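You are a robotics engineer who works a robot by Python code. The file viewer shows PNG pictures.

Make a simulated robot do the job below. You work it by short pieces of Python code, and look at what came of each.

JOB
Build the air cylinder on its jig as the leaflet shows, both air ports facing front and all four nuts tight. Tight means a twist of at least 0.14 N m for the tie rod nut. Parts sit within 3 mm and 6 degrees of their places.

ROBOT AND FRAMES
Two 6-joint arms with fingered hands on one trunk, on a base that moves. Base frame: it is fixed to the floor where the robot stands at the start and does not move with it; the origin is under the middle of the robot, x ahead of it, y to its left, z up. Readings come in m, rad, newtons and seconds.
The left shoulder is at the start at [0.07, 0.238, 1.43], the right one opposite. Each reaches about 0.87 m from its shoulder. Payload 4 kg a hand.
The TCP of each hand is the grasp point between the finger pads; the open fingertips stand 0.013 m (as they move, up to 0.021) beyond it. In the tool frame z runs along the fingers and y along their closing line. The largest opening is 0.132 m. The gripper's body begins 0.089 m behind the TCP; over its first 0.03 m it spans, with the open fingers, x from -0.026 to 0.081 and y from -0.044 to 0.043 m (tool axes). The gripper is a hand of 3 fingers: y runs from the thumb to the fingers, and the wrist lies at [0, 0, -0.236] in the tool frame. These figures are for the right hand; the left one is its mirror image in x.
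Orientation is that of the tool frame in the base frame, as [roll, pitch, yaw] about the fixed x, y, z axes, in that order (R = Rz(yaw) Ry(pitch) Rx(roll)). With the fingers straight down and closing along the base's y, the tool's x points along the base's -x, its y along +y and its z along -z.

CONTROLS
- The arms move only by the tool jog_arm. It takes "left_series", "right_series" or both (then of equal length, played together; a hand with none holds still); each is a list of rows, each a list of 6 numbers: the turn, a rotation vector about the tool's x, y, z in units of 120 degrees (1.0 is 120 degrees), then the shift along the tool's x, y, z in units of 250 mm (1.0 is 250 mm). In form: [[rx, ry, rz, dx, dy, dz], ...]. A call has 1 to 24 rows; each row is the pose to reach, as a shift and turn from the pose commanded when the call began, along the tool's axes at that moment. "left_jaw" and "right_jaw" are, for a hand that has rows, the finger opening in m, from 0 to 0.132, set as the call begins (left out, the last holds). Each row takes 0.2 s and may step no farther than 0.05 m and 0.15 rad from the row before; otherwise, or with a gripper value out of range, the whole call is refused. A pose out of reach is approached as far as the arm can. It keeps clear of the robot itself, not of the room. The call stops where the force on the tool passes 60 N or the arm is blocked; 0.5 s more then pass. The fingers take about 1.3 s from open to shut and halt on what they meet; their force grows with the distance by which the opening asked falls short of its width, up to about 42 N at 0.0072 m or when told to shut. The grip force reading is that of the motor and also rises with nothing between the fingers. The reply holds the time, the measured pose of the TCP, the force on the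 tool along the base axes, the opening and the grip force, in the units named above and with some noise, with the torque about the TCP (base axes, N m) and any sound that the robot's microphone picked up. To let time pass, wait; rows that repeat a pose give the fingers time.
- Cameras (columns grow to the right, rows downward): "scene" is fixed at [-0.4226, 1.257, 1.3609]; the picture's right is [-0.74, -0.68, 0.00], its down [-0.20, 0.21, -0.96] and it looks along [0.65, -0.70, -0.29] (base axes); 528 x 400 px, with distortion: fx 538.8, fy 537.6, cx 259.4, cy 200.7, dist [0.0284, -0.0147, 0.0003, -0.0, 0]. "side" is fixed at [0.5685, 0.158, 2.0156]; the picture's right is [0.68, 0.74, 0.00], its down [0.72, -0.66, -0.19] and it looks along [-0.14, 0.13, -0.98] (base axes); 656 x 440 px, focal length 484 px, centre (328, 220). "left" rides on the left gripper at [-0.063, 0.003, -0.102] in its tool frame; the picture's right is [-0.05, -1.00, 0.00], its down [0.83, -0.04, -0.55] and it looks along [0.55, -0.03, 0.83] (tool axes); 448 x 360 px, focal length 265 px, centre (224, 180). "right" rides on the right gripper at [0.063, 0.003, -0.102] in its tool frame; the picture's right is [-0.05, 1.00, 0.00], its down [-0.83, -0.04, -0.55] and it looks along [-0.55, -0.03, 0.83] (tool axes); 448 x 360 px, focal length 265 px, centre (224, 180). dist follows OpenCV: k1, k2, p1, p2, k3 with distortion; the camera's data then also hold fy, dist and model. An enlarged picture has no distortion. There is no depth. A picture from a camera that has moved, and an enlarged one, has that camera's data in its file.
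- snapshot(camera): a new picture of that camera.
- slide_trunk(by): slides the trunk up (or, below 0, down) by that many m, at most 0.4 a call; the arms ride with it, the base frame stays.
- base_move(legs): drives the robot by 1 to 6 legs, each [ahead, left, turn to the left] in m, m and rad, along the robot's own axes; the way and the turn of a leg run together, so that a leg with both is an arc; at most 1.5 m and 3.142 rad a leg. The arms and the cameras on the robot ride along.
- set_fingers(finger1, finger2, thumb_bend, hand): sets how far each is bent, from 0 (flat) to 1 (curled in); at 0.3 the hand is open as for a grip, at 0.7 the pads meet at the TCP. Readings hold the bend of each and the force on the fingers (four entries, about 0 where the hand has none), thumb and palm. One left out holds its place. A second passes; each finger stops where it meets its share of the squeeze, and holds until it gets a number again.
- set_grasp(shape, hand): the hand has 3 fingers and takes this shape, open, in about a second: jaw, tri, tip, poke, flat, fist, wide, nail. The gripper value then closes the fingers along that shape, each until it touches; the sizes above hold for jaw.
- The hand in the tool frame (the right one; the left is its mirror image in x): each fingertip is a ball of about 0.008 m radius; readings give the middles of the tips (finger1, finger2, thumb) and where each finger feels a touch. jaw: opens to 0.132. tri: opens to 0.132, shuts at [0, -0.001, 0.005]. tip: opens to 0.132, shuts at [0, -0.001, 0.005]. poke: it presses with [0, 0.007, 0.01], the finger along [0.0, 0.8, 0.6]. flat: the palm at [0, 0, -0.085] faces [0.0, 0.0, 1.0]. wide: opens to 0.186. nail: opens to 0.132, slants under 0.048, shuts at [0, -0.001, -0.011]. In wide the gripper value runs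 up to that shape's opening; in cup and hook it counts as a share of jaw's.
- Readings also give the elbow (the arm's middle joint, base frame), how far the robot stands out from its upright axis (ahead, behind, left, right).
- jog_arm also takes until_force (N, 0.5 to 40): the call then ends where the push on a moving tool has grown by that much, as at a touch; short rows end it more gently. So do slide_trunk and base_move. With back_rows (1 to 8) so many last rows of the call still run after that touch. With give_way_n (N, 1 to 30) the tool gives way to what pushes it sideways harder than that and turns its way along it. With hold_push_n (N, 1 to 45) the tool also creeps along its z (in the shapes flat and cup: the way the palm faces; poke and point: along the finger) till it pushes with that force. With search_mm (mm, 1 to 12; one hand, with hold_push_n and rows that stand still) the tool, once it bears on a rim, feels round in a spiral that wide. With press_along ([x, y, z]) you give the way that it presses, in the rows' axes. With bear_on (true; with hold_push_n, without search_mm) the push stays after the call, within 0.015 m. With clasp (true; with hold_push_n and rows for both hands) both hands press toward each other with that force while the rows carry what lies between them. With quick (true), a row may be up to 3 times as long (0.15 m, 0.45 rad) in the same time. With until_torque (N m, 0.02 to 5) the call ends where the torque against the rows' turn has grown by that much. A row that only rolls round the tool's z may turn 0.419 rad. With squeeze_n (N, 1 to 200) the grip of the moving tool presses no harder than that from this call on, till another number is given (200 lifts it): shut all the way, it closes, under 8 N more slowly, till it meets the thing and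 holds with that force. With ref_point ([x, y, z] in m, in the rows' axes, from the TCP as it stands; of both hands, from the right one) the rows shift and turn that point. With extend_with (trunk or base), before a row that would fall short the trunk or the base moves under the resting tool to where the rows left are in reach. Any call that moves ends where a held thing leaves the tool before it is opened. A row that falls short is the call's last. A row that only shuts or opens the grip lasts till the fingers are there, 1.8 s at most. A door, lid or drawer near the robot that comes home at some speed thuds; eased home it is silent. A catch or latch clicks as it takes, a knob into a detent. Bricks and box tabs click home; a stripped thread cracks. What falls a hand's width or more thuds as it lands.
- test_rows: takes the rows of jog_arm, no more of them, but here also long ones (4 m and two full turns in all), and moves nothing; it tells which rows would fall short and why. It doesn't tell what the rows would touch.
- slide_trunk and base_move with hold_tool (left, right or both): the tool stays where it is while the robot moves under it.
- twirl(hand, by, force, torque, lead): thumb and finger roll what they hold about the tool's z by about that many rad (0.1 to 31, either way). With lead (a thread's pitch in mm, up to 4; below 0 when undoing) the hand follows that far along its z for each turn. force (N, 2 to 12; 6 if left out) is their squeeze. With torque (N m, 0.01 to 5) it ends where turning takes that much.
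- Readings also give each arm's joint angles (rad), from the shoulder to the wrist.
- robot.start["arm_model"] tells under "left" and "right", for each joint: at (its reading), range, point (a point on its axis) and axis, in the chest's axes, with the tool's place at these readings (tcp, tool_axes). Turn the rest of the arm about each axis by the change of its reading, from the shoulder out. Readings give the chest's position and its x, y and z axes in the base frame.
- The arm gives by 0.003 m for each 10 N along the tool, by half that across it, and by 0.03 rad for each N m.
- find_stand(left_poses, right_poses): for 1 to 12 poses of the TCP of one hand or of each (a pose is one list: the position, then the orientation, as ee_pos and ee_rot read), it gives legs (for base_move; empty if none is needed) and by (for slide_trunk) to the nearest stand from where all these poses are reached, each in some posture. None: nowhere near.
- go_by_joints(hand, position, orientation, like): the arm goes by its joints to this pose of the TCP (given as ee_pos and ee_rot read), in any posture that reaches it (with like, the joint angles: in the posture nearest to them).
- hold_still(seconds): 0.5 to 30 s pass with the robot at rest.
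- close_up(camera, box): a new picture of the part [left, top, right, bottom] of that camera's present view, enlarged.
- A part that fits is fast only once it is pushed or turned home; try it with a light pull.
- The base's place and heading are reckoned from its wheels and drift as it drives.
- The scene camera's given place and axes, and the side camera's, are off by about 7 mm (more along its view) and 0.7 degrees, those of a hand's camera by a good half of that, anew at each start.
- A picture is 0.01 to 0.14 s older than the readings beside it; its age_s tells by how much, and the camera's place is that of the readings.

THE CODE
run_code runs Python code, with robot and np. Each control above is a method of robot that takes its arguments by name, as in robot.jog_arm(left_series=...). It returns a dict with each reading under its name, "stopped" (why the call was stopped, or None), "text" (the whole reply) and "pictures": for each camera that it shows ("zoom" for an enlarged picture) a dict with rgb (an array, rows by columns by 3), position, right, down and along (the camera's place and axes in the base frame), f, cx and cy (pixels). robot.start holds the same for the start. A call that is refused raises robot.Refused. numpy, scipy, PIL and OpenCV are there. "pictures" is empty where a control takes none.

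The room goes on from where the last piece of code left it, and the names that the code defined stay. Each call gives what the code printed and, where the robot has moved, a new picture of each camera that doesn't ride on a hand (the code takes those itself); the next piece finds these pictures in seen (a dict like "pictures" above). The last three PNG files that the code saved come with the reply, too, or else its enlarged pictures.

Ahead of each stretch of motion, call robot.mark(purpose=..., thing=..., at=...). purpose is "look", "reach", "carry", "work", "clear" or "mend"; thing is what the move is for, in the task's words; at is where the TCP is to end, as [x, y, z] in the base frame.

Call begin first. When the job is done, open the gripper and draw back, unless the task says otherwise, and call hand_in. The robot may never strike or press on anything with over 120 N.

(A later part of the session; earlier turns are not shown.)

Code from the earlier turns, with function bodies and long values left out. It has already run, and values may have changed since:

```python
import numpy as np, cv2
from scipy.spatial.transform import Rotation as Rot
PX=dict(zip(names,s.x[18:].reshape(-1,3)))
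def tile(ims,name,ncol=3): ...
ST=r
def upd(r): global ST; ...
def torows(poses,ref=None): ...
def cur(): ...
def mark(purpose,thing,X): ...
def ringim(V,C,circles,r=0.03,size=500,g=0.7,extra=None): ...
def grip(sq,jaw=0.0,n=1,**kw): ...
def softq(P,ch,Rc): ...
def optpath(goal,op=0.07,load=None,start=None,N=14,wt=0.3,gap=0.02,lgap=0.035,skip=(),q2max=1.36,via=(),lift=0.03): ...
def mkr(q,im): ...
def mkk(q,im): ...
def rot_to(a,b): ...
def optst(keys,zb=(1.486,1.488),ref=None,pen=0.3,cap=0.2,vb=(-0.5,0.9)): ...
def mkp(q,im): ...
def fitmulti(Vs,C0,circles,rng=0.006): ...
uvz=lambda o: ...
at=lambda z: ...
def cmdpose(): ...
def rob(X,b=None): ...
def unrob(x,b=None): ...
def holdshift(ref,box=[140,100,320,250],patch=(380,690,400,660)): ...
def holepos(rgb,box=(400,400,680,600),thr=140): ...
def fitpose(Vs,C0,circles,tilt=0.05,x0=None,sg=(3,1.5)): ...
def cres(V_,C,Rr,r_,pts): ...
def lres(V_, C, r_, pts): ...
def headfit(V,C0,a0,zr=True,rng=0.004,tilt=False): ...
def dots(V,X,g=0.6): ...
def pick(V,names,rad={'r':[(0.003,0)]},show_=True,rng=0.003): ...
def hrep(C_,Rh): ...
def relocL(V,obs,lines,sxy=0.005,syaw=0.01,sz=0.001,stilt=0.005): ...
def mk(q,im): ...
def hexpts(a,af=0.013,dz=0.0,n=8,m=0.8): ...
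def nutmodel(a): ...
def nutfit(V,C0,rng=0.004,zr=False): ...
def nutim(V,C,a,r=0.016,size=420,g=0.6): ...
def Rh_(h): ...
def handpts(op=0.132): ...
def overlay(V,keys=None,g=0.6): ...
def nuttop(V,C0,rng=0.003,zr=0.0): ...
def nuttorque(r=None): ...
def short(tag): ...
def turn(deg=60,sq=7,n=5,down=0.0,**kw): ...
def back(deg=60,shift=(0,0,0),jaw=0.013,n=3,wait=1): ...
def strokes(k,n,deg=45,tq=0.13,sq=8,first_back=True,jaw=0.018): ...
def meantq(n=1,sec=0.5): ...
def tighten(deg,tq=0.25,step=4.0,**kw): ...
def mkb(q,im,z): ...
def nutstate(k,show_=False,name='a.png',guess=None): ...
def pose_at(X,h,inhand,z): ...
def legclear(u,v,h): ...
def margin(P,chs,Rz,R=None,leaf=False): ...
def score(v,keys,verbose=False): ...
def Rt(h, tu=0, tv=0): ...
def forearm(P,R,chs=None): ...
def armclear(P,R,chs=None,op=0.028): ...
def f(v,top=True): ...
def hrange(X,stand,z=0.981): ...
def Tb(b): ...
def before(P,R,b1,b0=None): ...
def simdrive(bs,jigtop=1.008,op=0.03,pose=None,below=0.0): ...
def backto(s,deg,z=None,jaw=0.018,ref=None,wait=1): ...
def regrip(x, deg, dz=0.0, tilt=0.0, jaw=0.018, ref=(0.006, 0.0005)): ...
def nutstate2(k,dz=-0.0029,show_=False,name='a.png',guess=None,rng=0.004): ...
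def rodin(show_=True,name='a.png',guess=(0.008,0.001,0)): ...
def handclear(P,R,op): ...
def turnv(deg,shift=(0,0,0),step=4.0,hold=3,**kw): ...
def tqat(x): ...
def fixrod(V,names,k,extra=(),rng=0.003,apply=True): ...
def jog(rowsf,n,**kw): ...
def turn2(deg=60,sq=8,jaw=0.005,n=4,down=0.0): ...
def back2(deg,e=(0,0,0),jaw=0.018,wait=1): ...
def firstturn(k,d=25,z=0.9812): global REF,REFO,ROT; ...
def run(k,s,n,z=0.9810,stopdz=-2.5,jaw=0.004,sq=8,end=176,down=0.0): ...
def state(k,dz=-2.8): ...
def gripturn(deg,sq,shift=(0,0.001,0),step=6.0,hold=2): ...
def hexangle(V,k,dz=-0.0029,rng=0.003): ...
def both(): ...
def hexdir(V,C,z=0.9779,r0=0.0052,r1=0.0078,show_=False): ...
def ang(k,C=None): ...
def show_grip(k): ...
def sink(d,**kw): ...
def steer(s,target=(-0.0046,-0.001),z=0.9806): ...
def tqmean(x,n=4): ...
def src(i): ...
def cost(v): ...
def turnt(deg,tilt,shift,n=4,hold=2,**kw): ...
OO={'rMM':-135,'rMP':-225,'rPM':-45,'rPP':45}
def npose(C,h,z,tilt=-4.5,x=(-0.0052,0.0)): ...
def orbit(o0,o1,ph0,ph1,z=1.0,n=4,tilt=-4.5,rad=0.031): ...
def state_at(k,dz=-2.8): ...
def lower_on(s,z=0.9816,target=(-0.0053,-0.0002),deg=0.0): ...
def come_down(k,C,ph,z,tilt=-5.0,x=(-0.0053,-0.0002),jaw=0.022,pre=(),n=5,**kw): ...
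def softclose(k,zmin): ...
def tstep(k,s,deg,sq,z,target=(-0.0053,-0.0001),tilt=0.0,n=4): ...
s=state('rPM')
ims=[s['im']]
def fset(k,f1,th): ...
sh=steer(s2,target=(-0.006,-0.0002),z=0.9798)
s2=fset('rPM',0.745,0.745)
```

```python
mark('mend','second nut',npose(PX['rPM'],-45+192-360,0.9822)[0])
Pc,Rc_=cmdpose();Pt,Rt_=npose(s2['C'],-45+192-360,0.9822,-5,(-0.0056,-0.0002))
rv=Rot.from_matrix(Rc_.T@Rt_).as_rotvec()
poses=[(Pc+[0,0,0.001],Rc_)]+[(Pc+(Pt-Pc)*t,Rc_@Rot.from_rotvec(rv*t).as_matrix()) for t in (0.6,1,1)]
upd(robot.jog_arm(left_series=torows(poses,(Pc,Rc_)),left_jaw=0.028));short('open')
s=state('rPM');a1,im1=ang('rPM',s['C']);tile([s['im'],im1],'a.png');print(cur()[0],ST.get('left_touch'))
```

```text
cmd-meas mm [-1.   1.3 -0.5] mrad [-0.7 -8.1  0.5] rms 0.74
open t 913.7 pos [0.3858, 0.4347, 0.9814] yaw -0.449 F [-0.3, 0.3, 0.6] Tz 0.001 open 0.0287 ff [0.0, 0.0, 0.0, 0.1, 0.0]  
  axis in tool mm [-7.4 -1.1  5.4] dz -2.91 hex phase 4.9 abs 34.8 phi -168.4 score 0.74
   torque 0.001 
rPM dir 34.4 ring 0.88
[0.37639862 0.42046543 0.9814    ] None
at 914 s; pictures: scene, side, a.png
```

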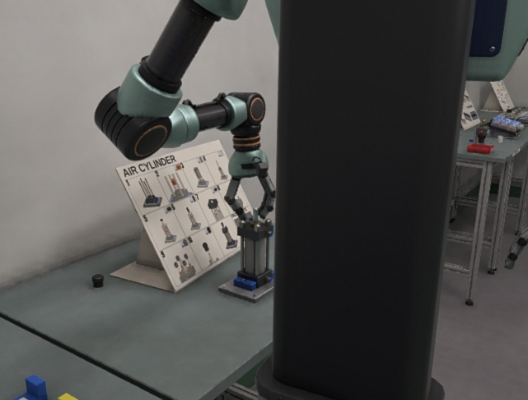

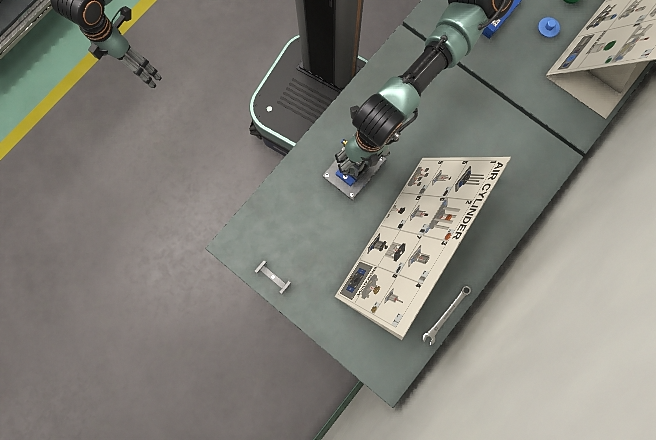

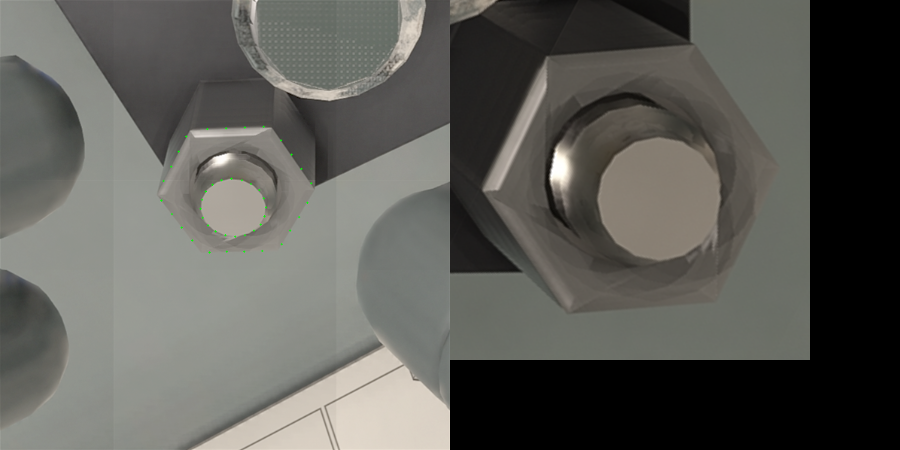

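```python
mark('reach','second nut',npose(PX['rPM'],-45+195-360,0.9815)[0])
Pc,Rc_=cmdpose();Pt,Rt_=npose(s['C'],-45+195-360,0.9820,-5,(-0.0050,0.0))
rv=Rot.from_matrix(Rc_.T@Rt_).as_rotvec()
poses=[(Pc+(Pt-Pc)*t,Rc_@Rot.from_rotvec(rv*t).as_matrix()) for t in (0.6,1)]
upd(robot.jog_arm(left_series=torows(poses,(Pc,Rc_))));short('square')
s=state('rPM');ims=[s['im']];print(cur()[0],ST.get('left_touch'))
if ST.get('left_touch') is None and cur()[0][2]>0.9810 and -0.0072<s['x'][0]<-0.0042:
    s2=fset('rPM',0.70,0.70);ims.append(s2['im'])
tile(ims,'a.png')
```

```text
cmd-meas mm [0.5 0.8 0.8] mrad [-3.8 -3.9  1.3] rms 0.96
square t 914.3 pos [0.3862, 0.4356, 0.9823] yaw -0.394 F [0.2, -0.9, 0.7] Tz 0.006 open 0.0281 ff [0.1, 0.0, 0.0, 0.1, 0.1]  
  axis in tool mm [-5.4  0.2  6.4] dz -2.85 hex phase 1.7 abs 34.8 phi -165.3 score 0.76
   torque 0.006 
[0.37678788 0.42137013 0.9823    ] None
fingers t 915.6 pos [0.3861, 0.4382, 0.9827] yaw -0.394 F [-0.4, 1.6, 1.5] Tz 0.007 open 0.0091 ff [13.4, 0.1, 0.0, 0.0, 14.6]  
   bend [0.68, 0.62, 0.7] motor 14.0
  axis in tool mm [-5.2  1.   6.8] dz -3.05 hex phase 1.5 abs 34.6 phi -165.3 score 0.67
   torque 0.008 
   tips [[-0.0121, 0.0111, 0.0076], [0.0113, 0.0222, 0.0045], [-0.0006, -0.0101, 0.0056]] z [0.9761, 0.98, 0.9763] [[-0.0088, 0.006, 0.0074], None, [-0.003, -0.0049, 0.0057]]
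at 916 s; pictures: scene, side, a.png
```

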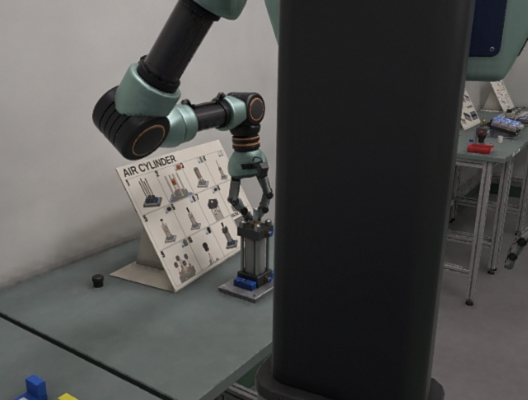

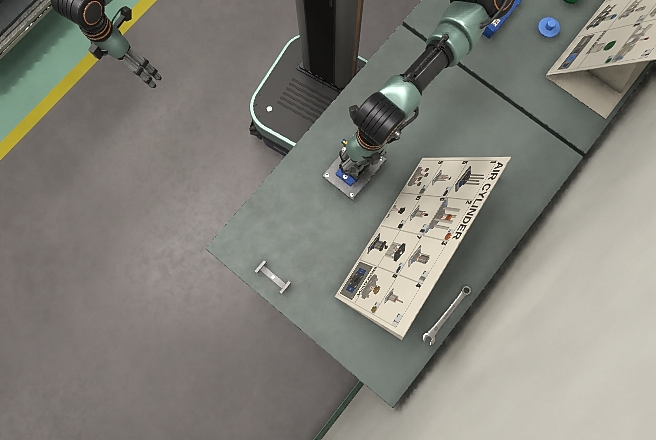

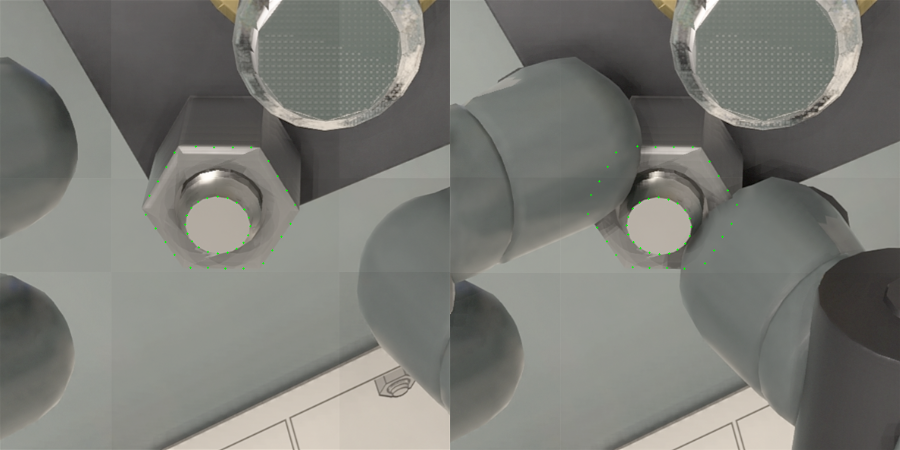

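```python
mark('work','second nut: tighten it again',np.r_[PX['rPM'][:2],0.981])
sh=steer(s2,target=(-0.0056,0.0),z=0.9814);sh[:2]*=0.5;print(sh)
turnt(5,0,sh,n=2,hold=0);s2=show_grip('rPM');ims=[s2['im']]
s2=fset('rPM',0.72,0.72);ims.append(s2['im']);tile(ims,'a.png')
```

```text
cmd-meas mm [-2.  -1.2 -0.8] mrad [-4.2 -4.9 -0.8] rms 0.8
   nut from cmd [-3.8 -0.8] cmd z 0.9819
[ 0.00090517 -0.00042579  0.00051904]
 turnt t 916.3 pos [0.3847, 0.438, 0.9825] yaw -0.477 F [1.1, 1.7, 1.4] Tz 0.041 open 0.0096 ff [8.6, 0.1, 0.1, 0.0, 11.1]  
  axis in tool mm [-4.6  0.2  6.5] dz -3.05 hex phase 5.9 abs 34.2 phi -170.0 score 0.67
   torque 0.039 
   tips [[-0.0113, 0.0117, 0.0048], [0.0113, 0.0222, 0.0045], [0.0003, -0.0113, 0.0047]] z [0.9788, 0.98, 0.9768] [[-0.01, 0.0059, 0.005], None, [-0.0024, -0.0053, 0.0041]]
fingers t 917.6 pos [0.3853, 0.4361, 0.9855] yaw -0.481 F [0.2, -0.2, 16.2] Tz -0.01 open 0.003 ff [10.7, 0.0, 0.1, 0.0, 25.4]  
   bend [0.7, 0.62, 0.71] motor 18.3
  axis in tool mm [-8.6 -1.   9.4] dz -2.94 hex phase -29.9 abs 58.1 phi -170.3 score 0.27
   torque -0.011 
   tips [[-0.012, 0.0086, 0.0043], [0.0113, 0.0222, 0.0045], [0.0001, -0.0061, 0.0014]] z [0.9819, 0.9831, 0.9836] [[-0.0067, 0.006, 0.0128], None, [-0.0019, -0.0065, 0.0097]]
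at 918 s; pictures: scene, side, a.png
```

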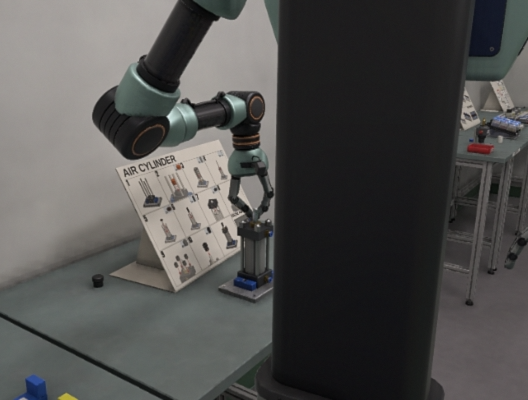

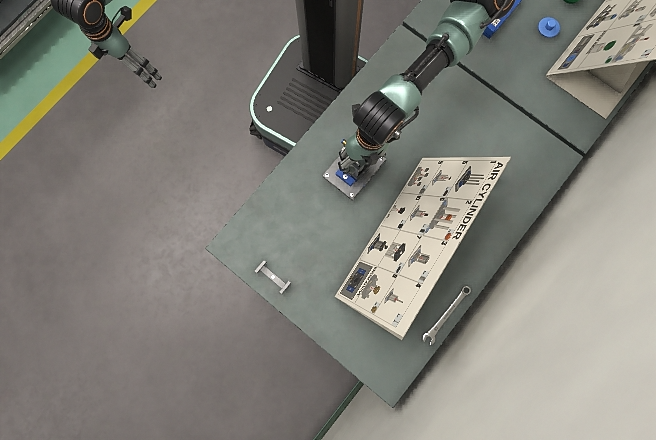

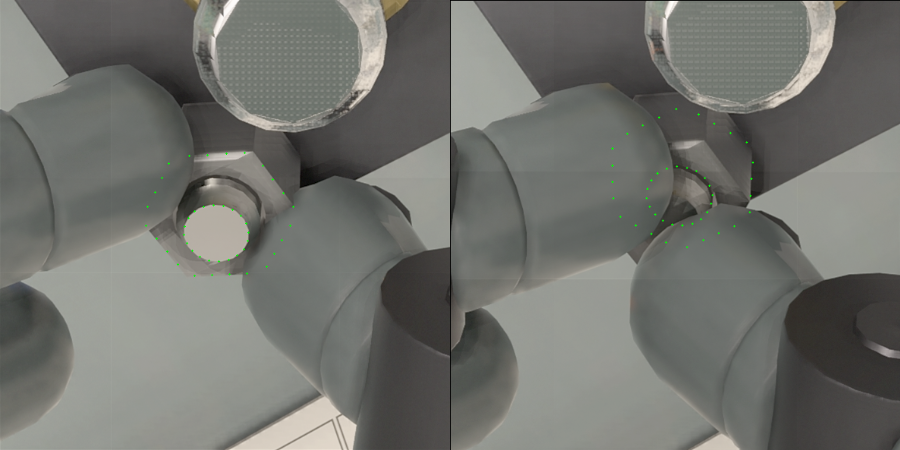

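```python
mark('mend','second nut',npose(PX['rPM'],-45+194-360,0.981)[0])
def repose(k,C,ph,z,tilt=0.0,x=(-0.0056,0.0),jaw=0.028,lift=0.001,**kw):
    Pc,Rc_=cmdpose();Pt,Rt_=npose(C,OO[k]+ph-360,z,tilt,x)
    rv=Rot.from_matrix(Rc_.T@Rt_).as_rotvec();n=max(2,int(np.ceil(np.linalg.norm(rv)/0.14)))
    poses=[(Pc+[0,0,lift],Rc_)]+[(Pc+(Pt-Pc)*t+[0,0,lift*(1-t)],Rc_@Rot.from_rotvec(rv*t).as_matrix()) for t in list(np.linspace(0,1,n+1)[1:])+[1]]
    upd(robot.jog_arm(left_series=torows(poses,(Pc,Rc_)),left_jaw=jaw,**kw));short('open')
repose('rPM',s['C'],194.5,0.9808,tilt=-0.5,lift=0.002,squeeze_n=200)
s=state('rPM');a1,im1=ang('rPM',s['C']);tile([s['im'],im1],'a.png');print(cur()[0],ST.get('left_touch'));cmdpose()
```

```text
cmd-meas mm [-0.4  0.3 -4.3] mrad [ 5.7  2.4 -1.4] rms 0.94
open t 918.9 pos [0.3862, 0.4341, 0.9811] yaw -0.402 F [-0.5, 0.2, -0.7] Tz 0.02 open 0.0328 ff [0.0, 0.0, 0.1, 0.0, 0.0]  
  axis in tool mm [-6.  -1.9  5.1] dz -3.1 hex phase 2.8 abs 35.4 phi -165.7 score 0.71
   torque 0.019 
rPM dir 34.5 ring 0.93
[0.37680574 0.41987023 0.9811    ] None
cmd-meas mm [-0.1  0.8 -0.1] mrad [-1.6 -4.9 -1.4] rms 0.84
at 919 s; pictures: scene, side, a.png
```

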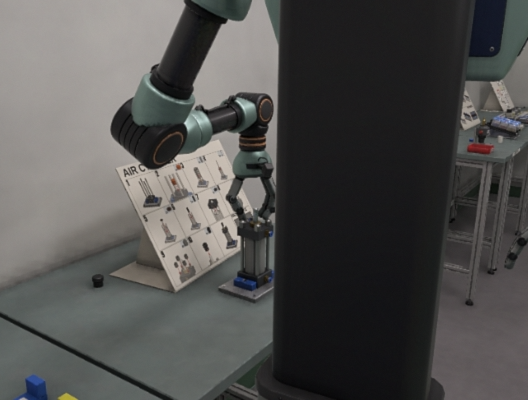

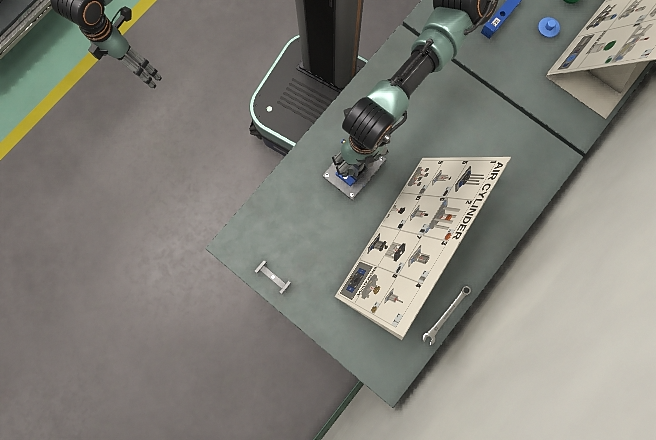

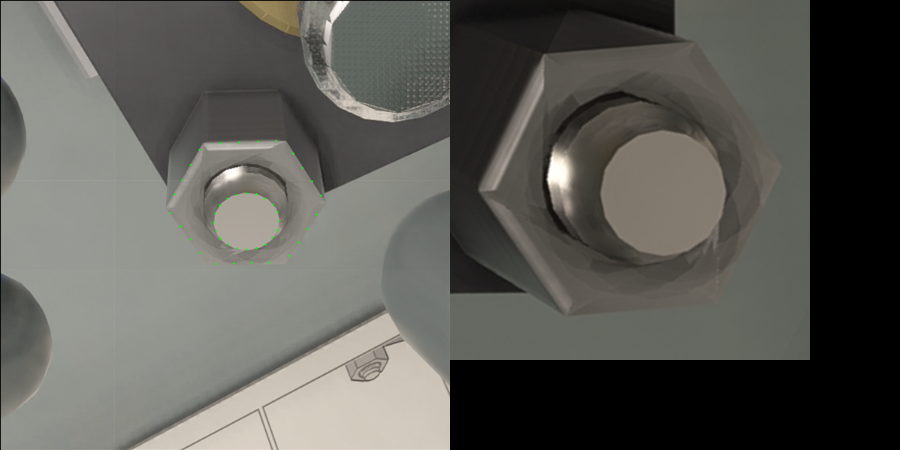

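```python
mark('work','second nut: tighten it again',np.r_[PX['rPM'][:2],0.9797])
s2=fset('rPM',0.695,0.68);ims=[s2['im']]
if ST['left_fingertips'][0][1]-ST['left_fingertips'][2][1]>0.0205:
    sh=steer(s2,target=(-0.0058,-0.0003),z=0.9792);print(sh)
    turnt(4,0,sh,n=3,hold=1);s2=show_grip('rPM');ims.append(s2['im'])
tile(ims,'a.png')
```

```text
fingers t 920.2 pos [0.3854, 0.435, 0.9819] yaw -0.402 F [0.3, 1.4, -0.5] Tz 0.058 open 0.0109 ff [4.4, 0.1, 0.1, 0.1, 5.7]  
   bend [0.68, 0.61, 0.68] motor 4.7
  axis in tool mm [-5.7 -1.3  5.9] dz -3.16 hex phase 2.1 abs 34.7 phi -165.7 score 0.68
   torque 0.058 
   tips [[-0.0128, 0.0097, 0.0063], [0.0116, 0.0214, 0.0045], [-0.0005, -0.0133, 0.0042]] z [0.9757, 0.9776, 0.9776] [[-0.0086, 0.0054, 0.0061], None, [-0.0027, -0.0066, 0.0036]]
cmd-meas mm [ 0.7 -0.3 -1. ] mrad [ 0.  -4.1 -1.9] rms 0.86
   nut from cmd [-6.5 -1.3] cmd z 0.9809
[-0.00067267 -0.00099784  0.00167946]
 turnt t 921.5 pos [0.3852, 0.4365, 0.9788] yaw -0.469 F [-0.6, -0.3, 0.8] Tz -0.003 open 0.0113 ff [0.0, 0.0, 0.0, 0.0, 0.1]  
  axis in tool mm [-6.4  0.1  2.8] dz -3.04 hex phase 6.0 abs 34.8 phi -169.6 score 0.65
   torque -0.003 
   tips [[-0.0115, 0.0119, 0.0053], [0.0116, 0.0214, 0.0045], [-0.0002, -0.0121, 0.005]] z [0.9736, 0.9744, 0.9737] None
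at 922 s; pictures: scene, side, a.png
```

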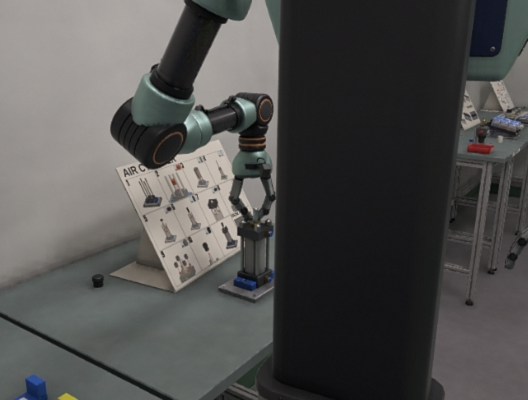

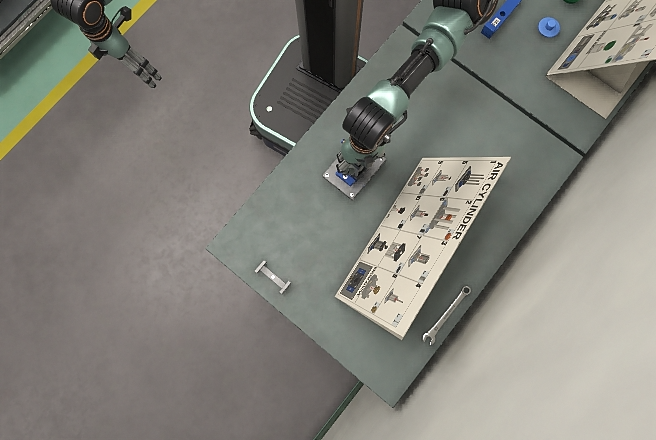

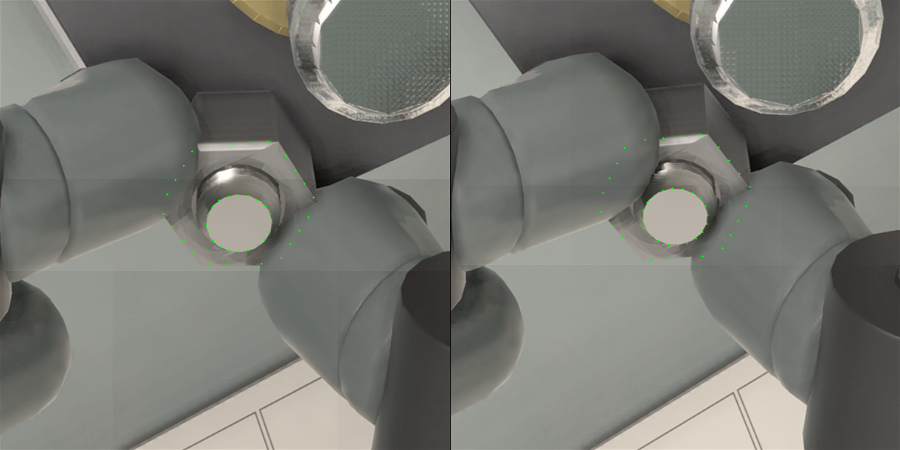

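```python
mark('mend','second nut',npose(PX['rPM'],-45+193-360,0.981)[0])
repose('rPM',s2['C'],193,0.9812,tilt=-0.5,lift=0.0015,jaw=0.02)
s=state('rPM');ims=[s['im']];print(cur()[0],ST.get('left_touch'));cmdpose()
mark('work','second nut: tighten it again',np.r_[PX['rPM'][:2],0.980])
if ST.get('left_touch') is None and 0.9803<cur()[0][2]<0.982 and -0.0072<s['x'][0]<-0.0042:
    s2=fset('rPM',0.705,0.705);ims.append(s2['im'])
tile(ims,'a.png')
```

```text
cmd-meas mm [ 0.5 -0.8  0.6] mrad [-3.3 -2.4 -3.9] rms 0.78
open t 922.6 pos [0.3832, 0.436, 0.9813] yaw -0.428 F [0.1, 0.2, 0.4] Tz -0.009 open 0.0217 ff [0.0, 0.0, 0.0, 0.0, 0.0]  
  axis in tool mm [-4.3  0.5  5.3] dz -2.83 hex phase 4.7 abs 35.8 phi -167.2 score 0.77
   torque -0.009 
[0.37378333 0.42173438 0.9813    ] None
cmd-meas mm [ 1.4  1.1 -0.3] mrad [-1.  -1.3 -2.3] rms 0.82
fingers t 923.9 pos [0.385, 0.4382, 0.9834] yaw -0.427 F [1.0, 1.3, 1.0] Tz 0.009 open 0.0091 ff [13.4, 0.0, 0.0, 0.0, 14.7]  
   bend [0.68, 0.64, 0.7] motor 13.9
  axis in tool mm [-3.8  1.1  7.4] dz -3.03 hex phase 4.0 abs 35.1 phi -167.2 score 0.65
   torque 0.006 
   tips [[-0.0124, 0.0113, 0.0076], [0.0118, 0.0179, 0.0058], [-0.0007, -0.0107, 0.005]] z [0.9759, 0.9778, 0.9783] [[-0.0103, 0.006, 0.0075], None, [-0.0022, -0.0047, 0.005]]
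at 924 s; pictures: scene, side, a.png
```

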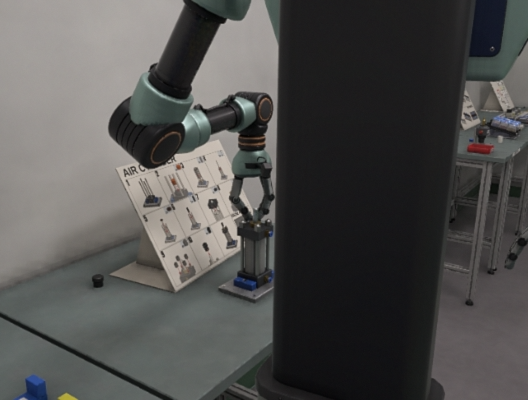

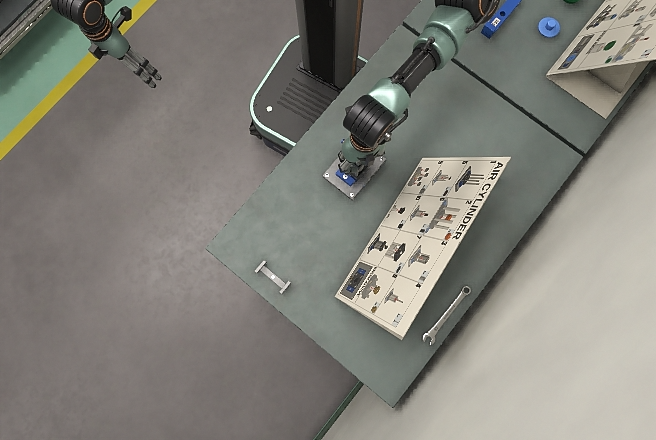

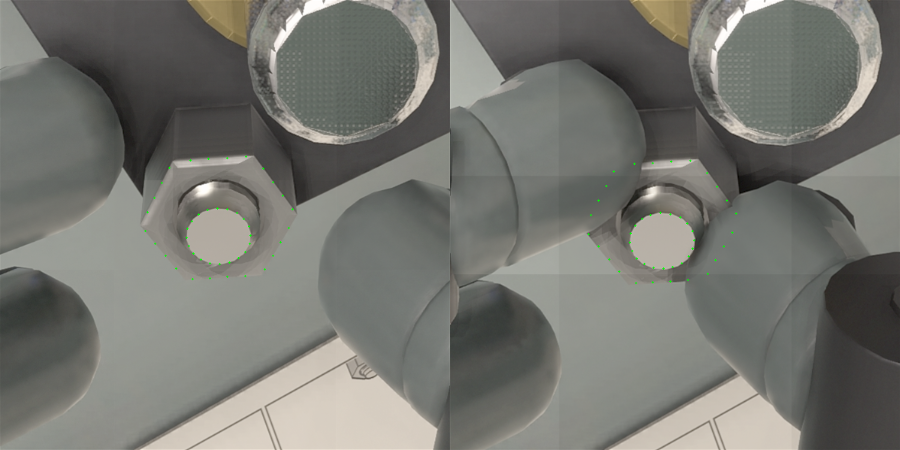

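```python
sh=steer(s2,target=(-0.0060,-0.0002),z=0.9794);print(sh)
turnt(3.5,0,sh,n=3,hold=1);s2=show_grip('rPM');tile([s2['im']],'a.png');print(ST['left_bend']);cmdpose()
```

```text
cmd-meas mm [-0.5 -1.1 -2.3] mrad [-0.5 -0.4 -3.3] rms 0.8
   nut from cmd [-3.8 -0.1] cmd z 0.9811
[0.00220844 0.00011907 0.00170807]
 turnt t 925.2 pos [0.3862, 0.4352, 0.9813] yaw -0.49 F [0.9, -1.5, 3.5] Tz 0.015 open 0.0064 ff [1.2, 0.1, 0.0, 0.0, 2.0]  
  axis in tool mm [-6.8 -0.5  5.3] dz -3.07 hex phase 21.0 abs 48.5 phi -170.8 score 0.64
   torque 0.014 
   tips [[-0.0103, 0.0081, 0.0026], [0.0118, 0.0179, 0.0058], [0.0005, -0.0082, 0.0056]] z [0.9789, 0.9757, 0.9756] [[-0.0118, 0.004, 0.0049], None, [-0.0013, -0.0056, 0.0059]]
[0.7, 0.64, 0.7]
cmd-meas mm [ 0.2  0.4 -2.3] mrad [ 1.4 -6.7 -2.1] rms 0.89
at 925 s; pictures: scene, side, a.png
```

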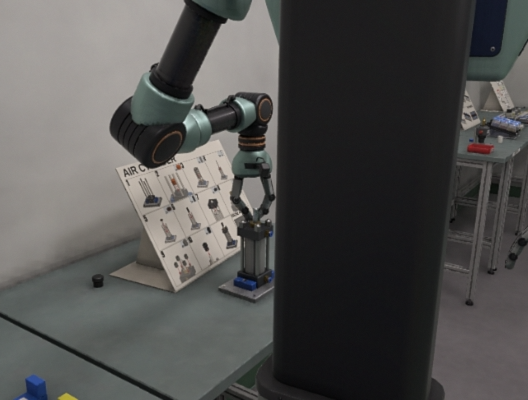

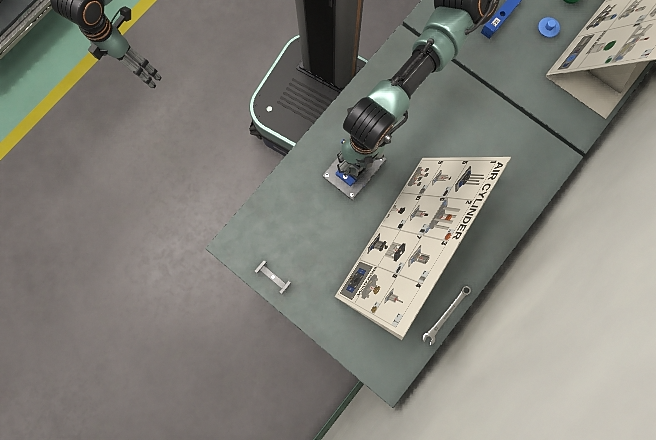

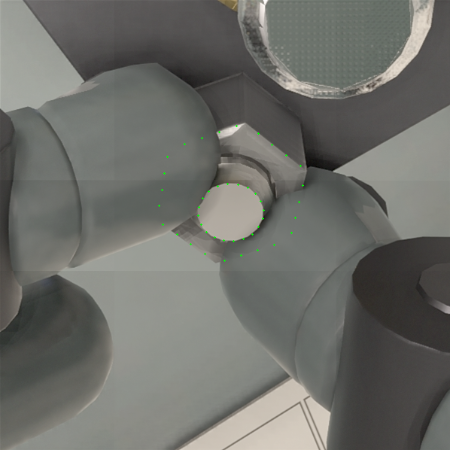

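```python
mark('mend','second nut',npose(PX['rPM'],-45+208-360,0.981)[0])
repose('rPM',s2['C'],208.5,0.9812,tilt=-0.5,lift=0.0025,jaw=0.022,x=(-0.0054,-0.0002),squeeze_n=8)
s,s2=softclose('rPM',0.9802)
```

```text
cmd-meas mm [ 0.2  0.4 -2.3] mrad [ 1.4 -6.7 -2.1] rms 0.89
open t 926.7 pos [0.3848, 0.4377, 0.9809] yaw -0.155 F [0.6, -0.1, 1.0] Tz -0.01 open 0.0228 ff [0.1, 0.1, 0.1, 0.0, 0.0]  
  axis in tool mm [-5.2 -0.1  4.9] dz -2.77 hex phase -9.5 abs 37.2 phi -151.6 score 0.75
   torque -0.01 
[0.37536297 0.42345331 0.9809    ] None
soft t 928.2 pos [0.3861, 0.4375, 0.9807] yaw -0.157 F [0.4, 1.5, 0.3] Tz -0.022 open 0.0054 ff [4.1, 0.0, 0.0, 0.0, 5.0]  
  axis in tool mm [-5.3  0.6  4.7] dz -2.82 hex phase -9.0 abs 37.6 phi -151.7 score 0.73
   torque -0.022 
   tips [[-0.0114, 0.0123, 0.0049], [0.0123, 0.0039, 0.003], [-0.0001, -0.012, 0.0044]] z [0.9759, 0.9777, 0.9762] [[-0.0084, 0.007, 0.0055], None, [-0.0042, -0.0064, 0.0038]]
at 928 s; pictures: scene, side, a.png
```

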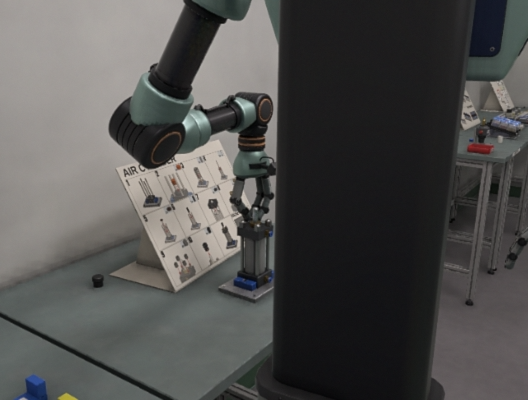

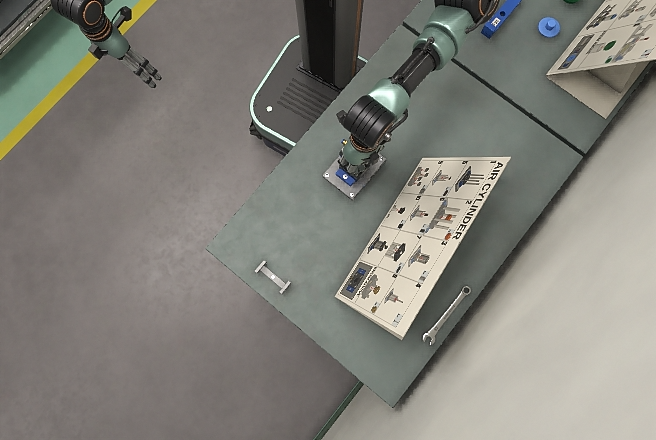

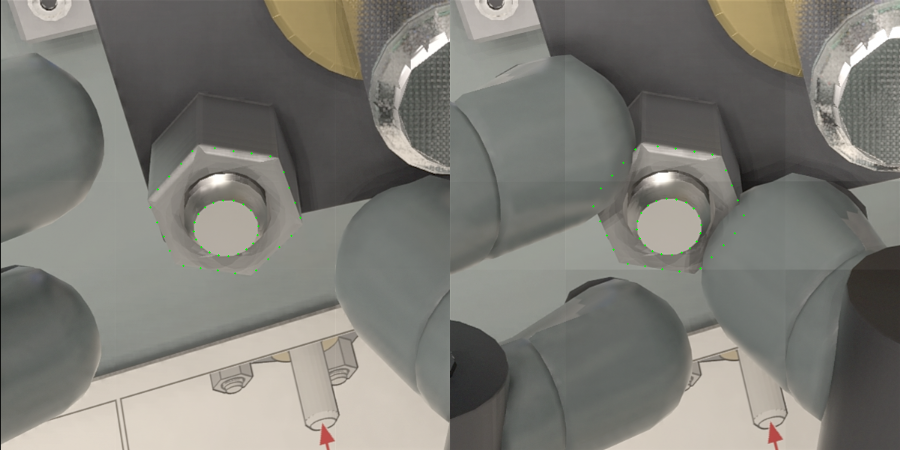

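```python
mark('work','second nut: tighten it again',np.r_[PX['rPM'][:2],0.980])
s2=tstep('rPM',s2,14,11,0.9806,target=(-0.0056,-0.0001),n=3);ims=[s2['im']]
tile(ims,'a.png')
```

```text
cmd-meas mm [-0.4  0.1  1. ] mrad [-4.4 -1.5 -1. ] rms 0.67
   nut from cmd [-4.8  0.6] cmd z 0.9817
 turnt t 929.4 pos [0.3874, 0.4353, 0.9803] yaw -0.401 F [-0.2, 2.2, 1.3] Tz 0.001 open 0.0042 ff [7.0, 0.1, 0.1, 0.0, 8.9]  
  axis in tool mm [-5.6  0.4  4.3] dz -2.84 hex phase -5.1 abs 27.5 phi -165.7 score 0.74
   torque 0.001 
   tips [[-0.012, 0.011, 0.0049], [0.0126, -0.0002, 0.002], [0.0, -0.0115, 0.0047]] z [0.9754, 0.9783, 0.9756] [[-0.007, 0.0061, 0.0049], None, [-0.003, -0.0057, 0.0043]]
   meanF [0.48, 2.94, 1.94]
at 931 s; pictures: scene, side, a.png
```

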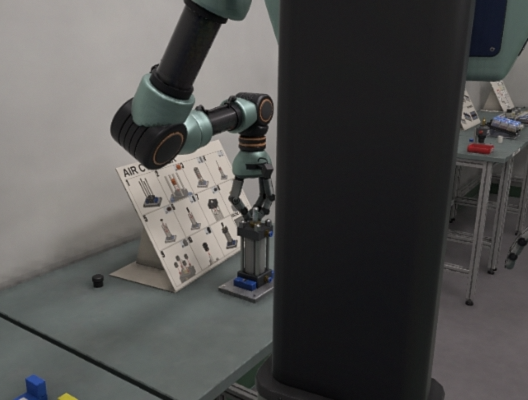

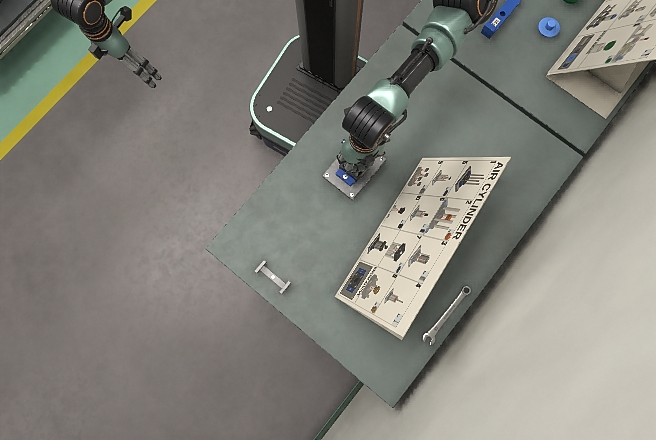

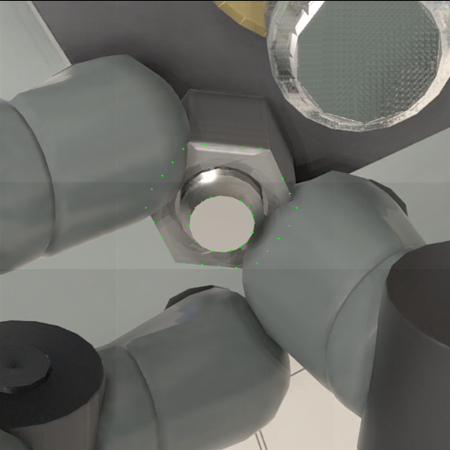

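```python
s2=tstep('rPM',s2,25,11,0.9808,target=(-0.0056,-0.0001),n=4);ims=[s2['im']]
tile(ims,'a.png')
```

```text
cmd-meas mm [-1.9  0.2  0.2] mrad [-3.8  2.4 -2.2] rms 0.77
   nut from cmd [-3.8 -0.1] cmd z 0.9805
 turnt t 937.3 pos [0.3851, 0.4339, 0.9817] yaw -0.837 F [-1.0, 2.7, -0.5] Tz 0.006 open 0.0038 ff [7.6, 0.0, 0.1, 0.0, 7.8]  
  axis in tool mm [-5.8  0.3  5.7] dz -2.86 hex phase -2.9 abs 4.8 phi 169.3 score 0.69
   torque 0.007 
   tips [[-0.012, 0.0107, 0.006], [0.0126, -0.0002, 0.002], [0.0, -0.0115, 0.0047]] z [0.9758, 0.9797, 0.9769] [[-0.0094, 0.0073, 0.0046], None, [-0.0029, -0.0055, 0.0038]]
   meanF [-1.02, 2.74, 1.07]
at 937 s; pictures: scene, side, a.png
```

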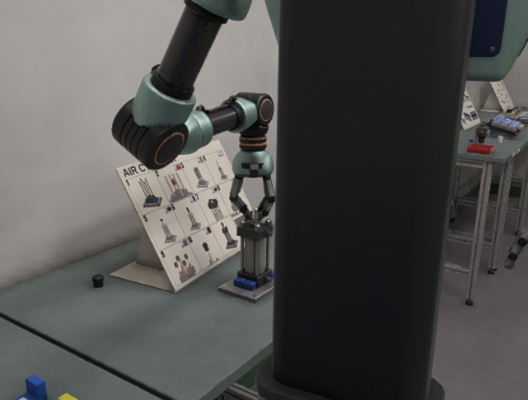

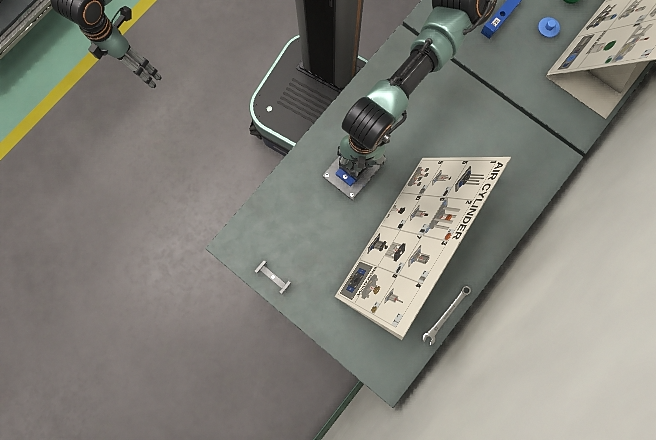

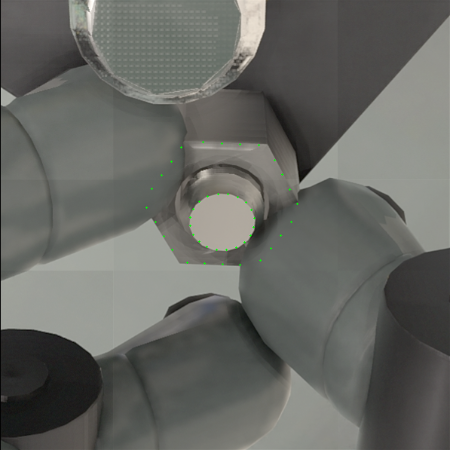

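```python
back2(57,(0,0,0))
s=state('rPM');print(cur()[0],ST.get('left_touch'));Pc,Rc_=cmdpose();ims=[s['im']]
for k in ('rPP','rMP'):
    try: ims.append(ang(k)[1])
    except Exception as e: print(k,e)
tile(ims,'a.png')
```

```text
back t 939.6 pos [0.3865, 0.4399, 0.9803] yaw 0.16 F [-0.7, 0.8, -0.9] Tz 0.025 open 0.0193 ff [0.1, 0.0, 0.0, 0.0, 0.0]  
  axis in tool mm [-6.2  0.1  4.3] dz -2.79 hex phase 0.3 abs 5.1 phi -133.5 score 0.76
   torque 0.026 
[0.37703665 0.42567339 0.9803    ] None
cmd-meas mm [ 1.  -0.9  0.1] mrad [-1.6 -4.3 -5.4] rms 0.75
rPP dir 53.8 ring 0.87
rMP dir 33.7 ring 0.65
at 940 s; pictures: scene, side, a.png
```

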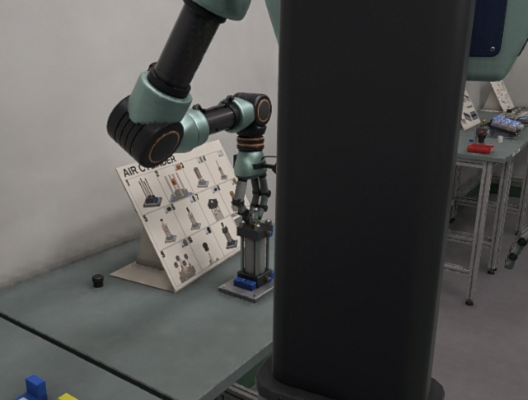

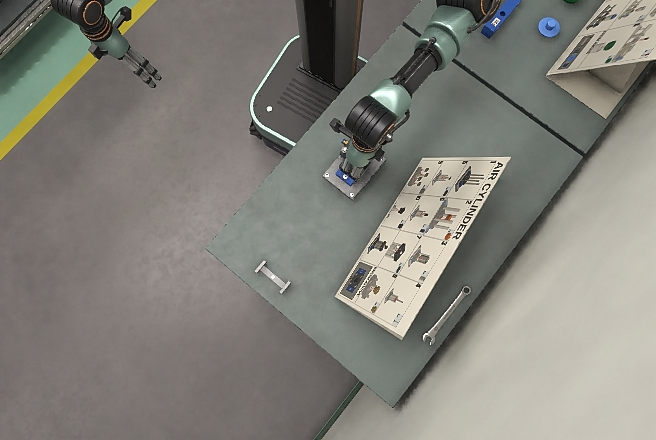

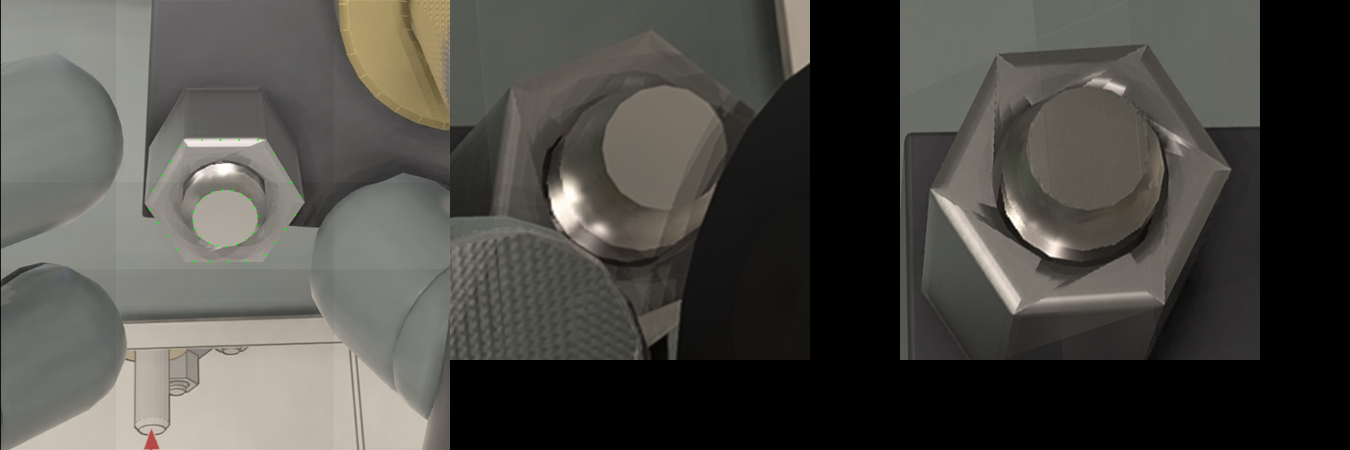

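```python
upd(robot.jog_arm(left_series=[[0,0,0,0,0,0]],left_jaw=0.002,squeeze_n=8));short('soft')
s2=tstep('rPM',s,20,14,0.9806,target=(-0.0056,-0.0001),n=4);ims=[s2['im']]
for k in ('rPP','rMP','rMM'):
    try: ims.append(ang(k)[1])
    except Exception as e: print(k,e)
tile(ims,'a.png')
```

```text
soft t 940.7 pos [0.3865, 0.4396, 0.9806] yaw 0.156 F [-0.5, 0.0, 0.1] Tz 0.02 open 0.0044 ff [1.2, 0.1, 0.1, 0.0, 1.8]  
cmd-meas mm [ 0.9 -0.7 -0. ] mrad [-4.4 -3.1  0.2] rms 0.74
   nut from cmd [-6.9 -0.8] cmd z 0.9806
 turnt t 942.1 pos [0.3872, 0.4369, 0.9809] yaw -0.19 F [3.8, 1.7, -0.2] Tz 0.053 open 0.0028 ff [7.1, 0.1, 0.1, 0.0, 11.3]  
  axis in tool mm [-5.7  1.2  4.9] dz -2.97 hex phase 3.3 abs 48.1 phi -153.6 score 0.74
   torque 0.05 
   tips [[-0.0122, 0.0113, 0.0049], [0.012, -0.0009, 0.002], [0.0003, -0.01, 0.0036]] z [0.9761, 0.9789, 0.9773] [[-0.0089, 0.007, 0.0054], None, [-0.0015, -0.0038, 0.0045]]
   meanF [2.49, 2.62, -0.07]
rPP dir 51.6 ring 0.8
rMP dir 33.8 ring 0.91
rMM dir 13.8 ring 1.0
at 942 s; pictures: scene, side, a.png
```

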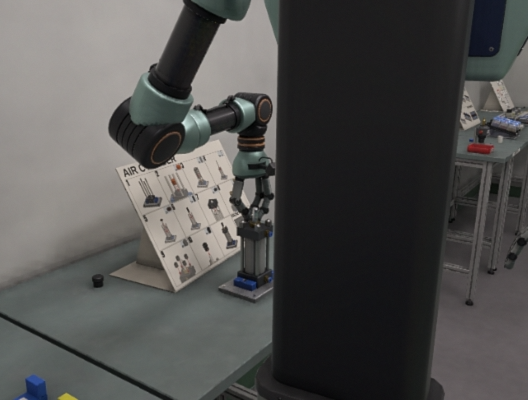

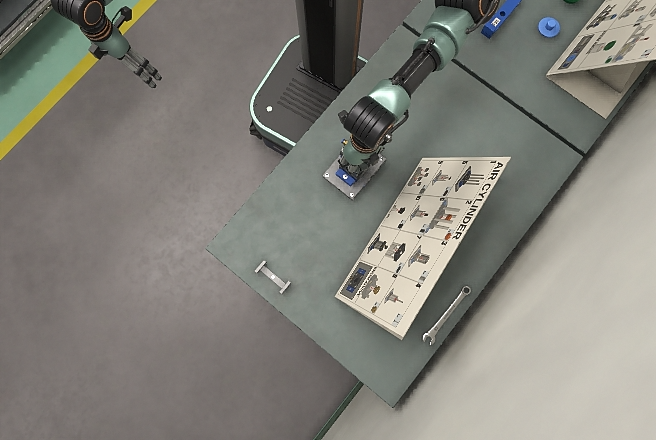

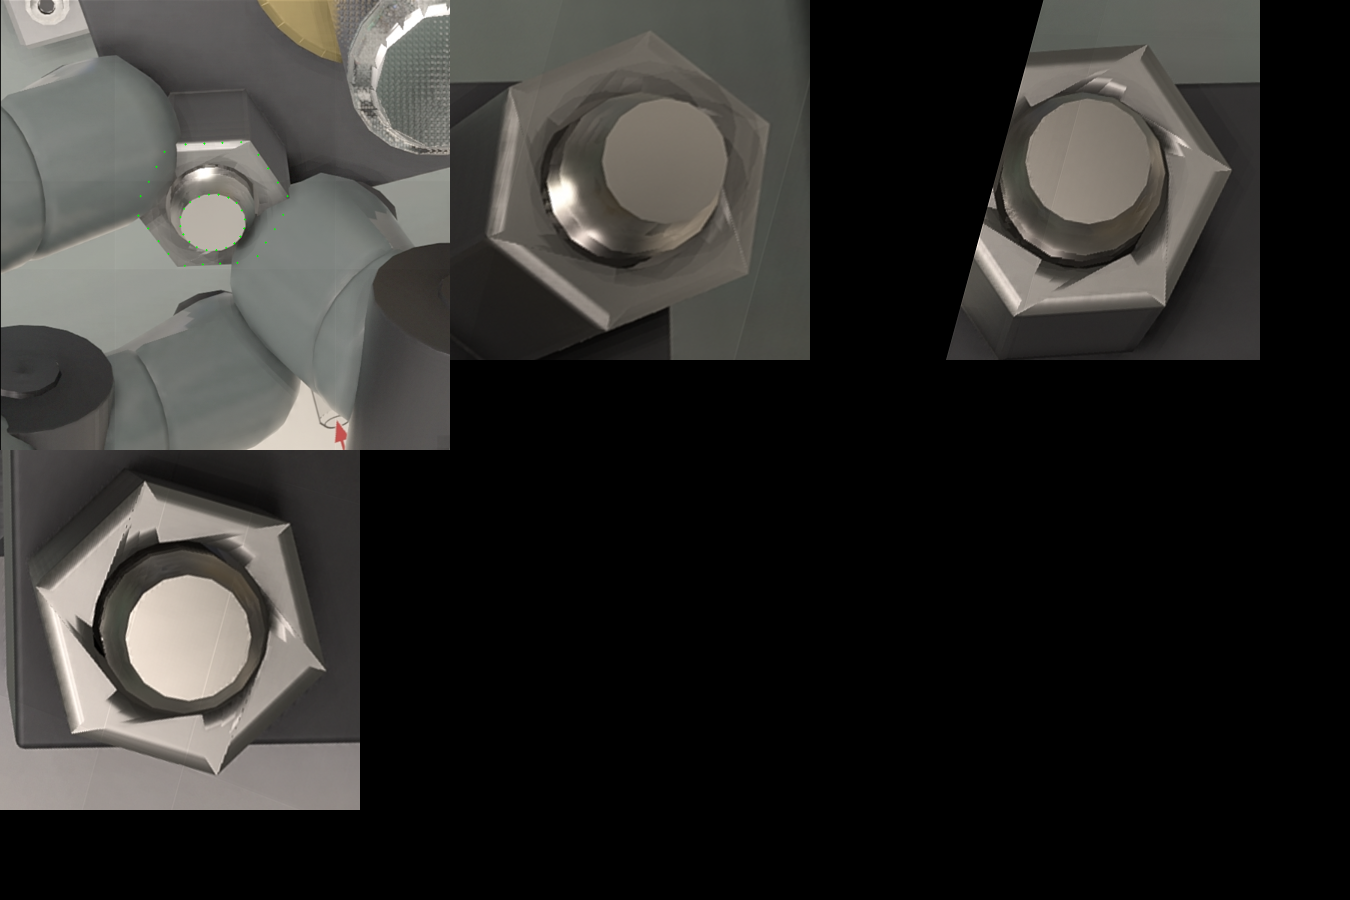

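```python
s2=tstep('rPM',s2,14,20,0.9793,target=(-0.0056,-0.0001),tilt=-3.0,n=4);ims=[s2['im']]
for k in ('rPP','rMM'):
    try: ims.append(ang(k)[1])
    except Exception as e: print(k,e)
tile(ims,'a.png')
```

```text
cmd-meas mm [-1.  -0.   0.1] mrad [-2.7  1.9 -3.1] rms 0.86
   nut from cmd [-4.7  1. ] cmd z 0.981
 turnt t 943.4 pos [0.3872, 0.4351, 0.9778] yaw -0.431 F [2.6, 3.9, 1.0] Tz 0.075 open 0.0022 ff [10.3, 0.1, 0.1, 0.0, 16.2]  
  axis in tool mm [-7.2  1.   1.9] dz -2.99 hex phase 6.1 abs 37.0 phi -167.4 score 0.68
   torque 0.082 
   tips [[-0.0119, 0.0089, 0.0047], [0.0123, -0.0039, -0.0005], [0.0, -0.0082, 0.003]] z [0.9737, 0.978, 0.9743] [[-0.0107, 0.0066, 0.0032], None, [-0.0017, -0.004, 0.003]]
   meanF [2.33, 3.53, 0.75]
rPP dir 51.8 ring 0.77
rMM dir 13.8 ring 1.0
at 943 s; pictures: scene, side, a.png
```

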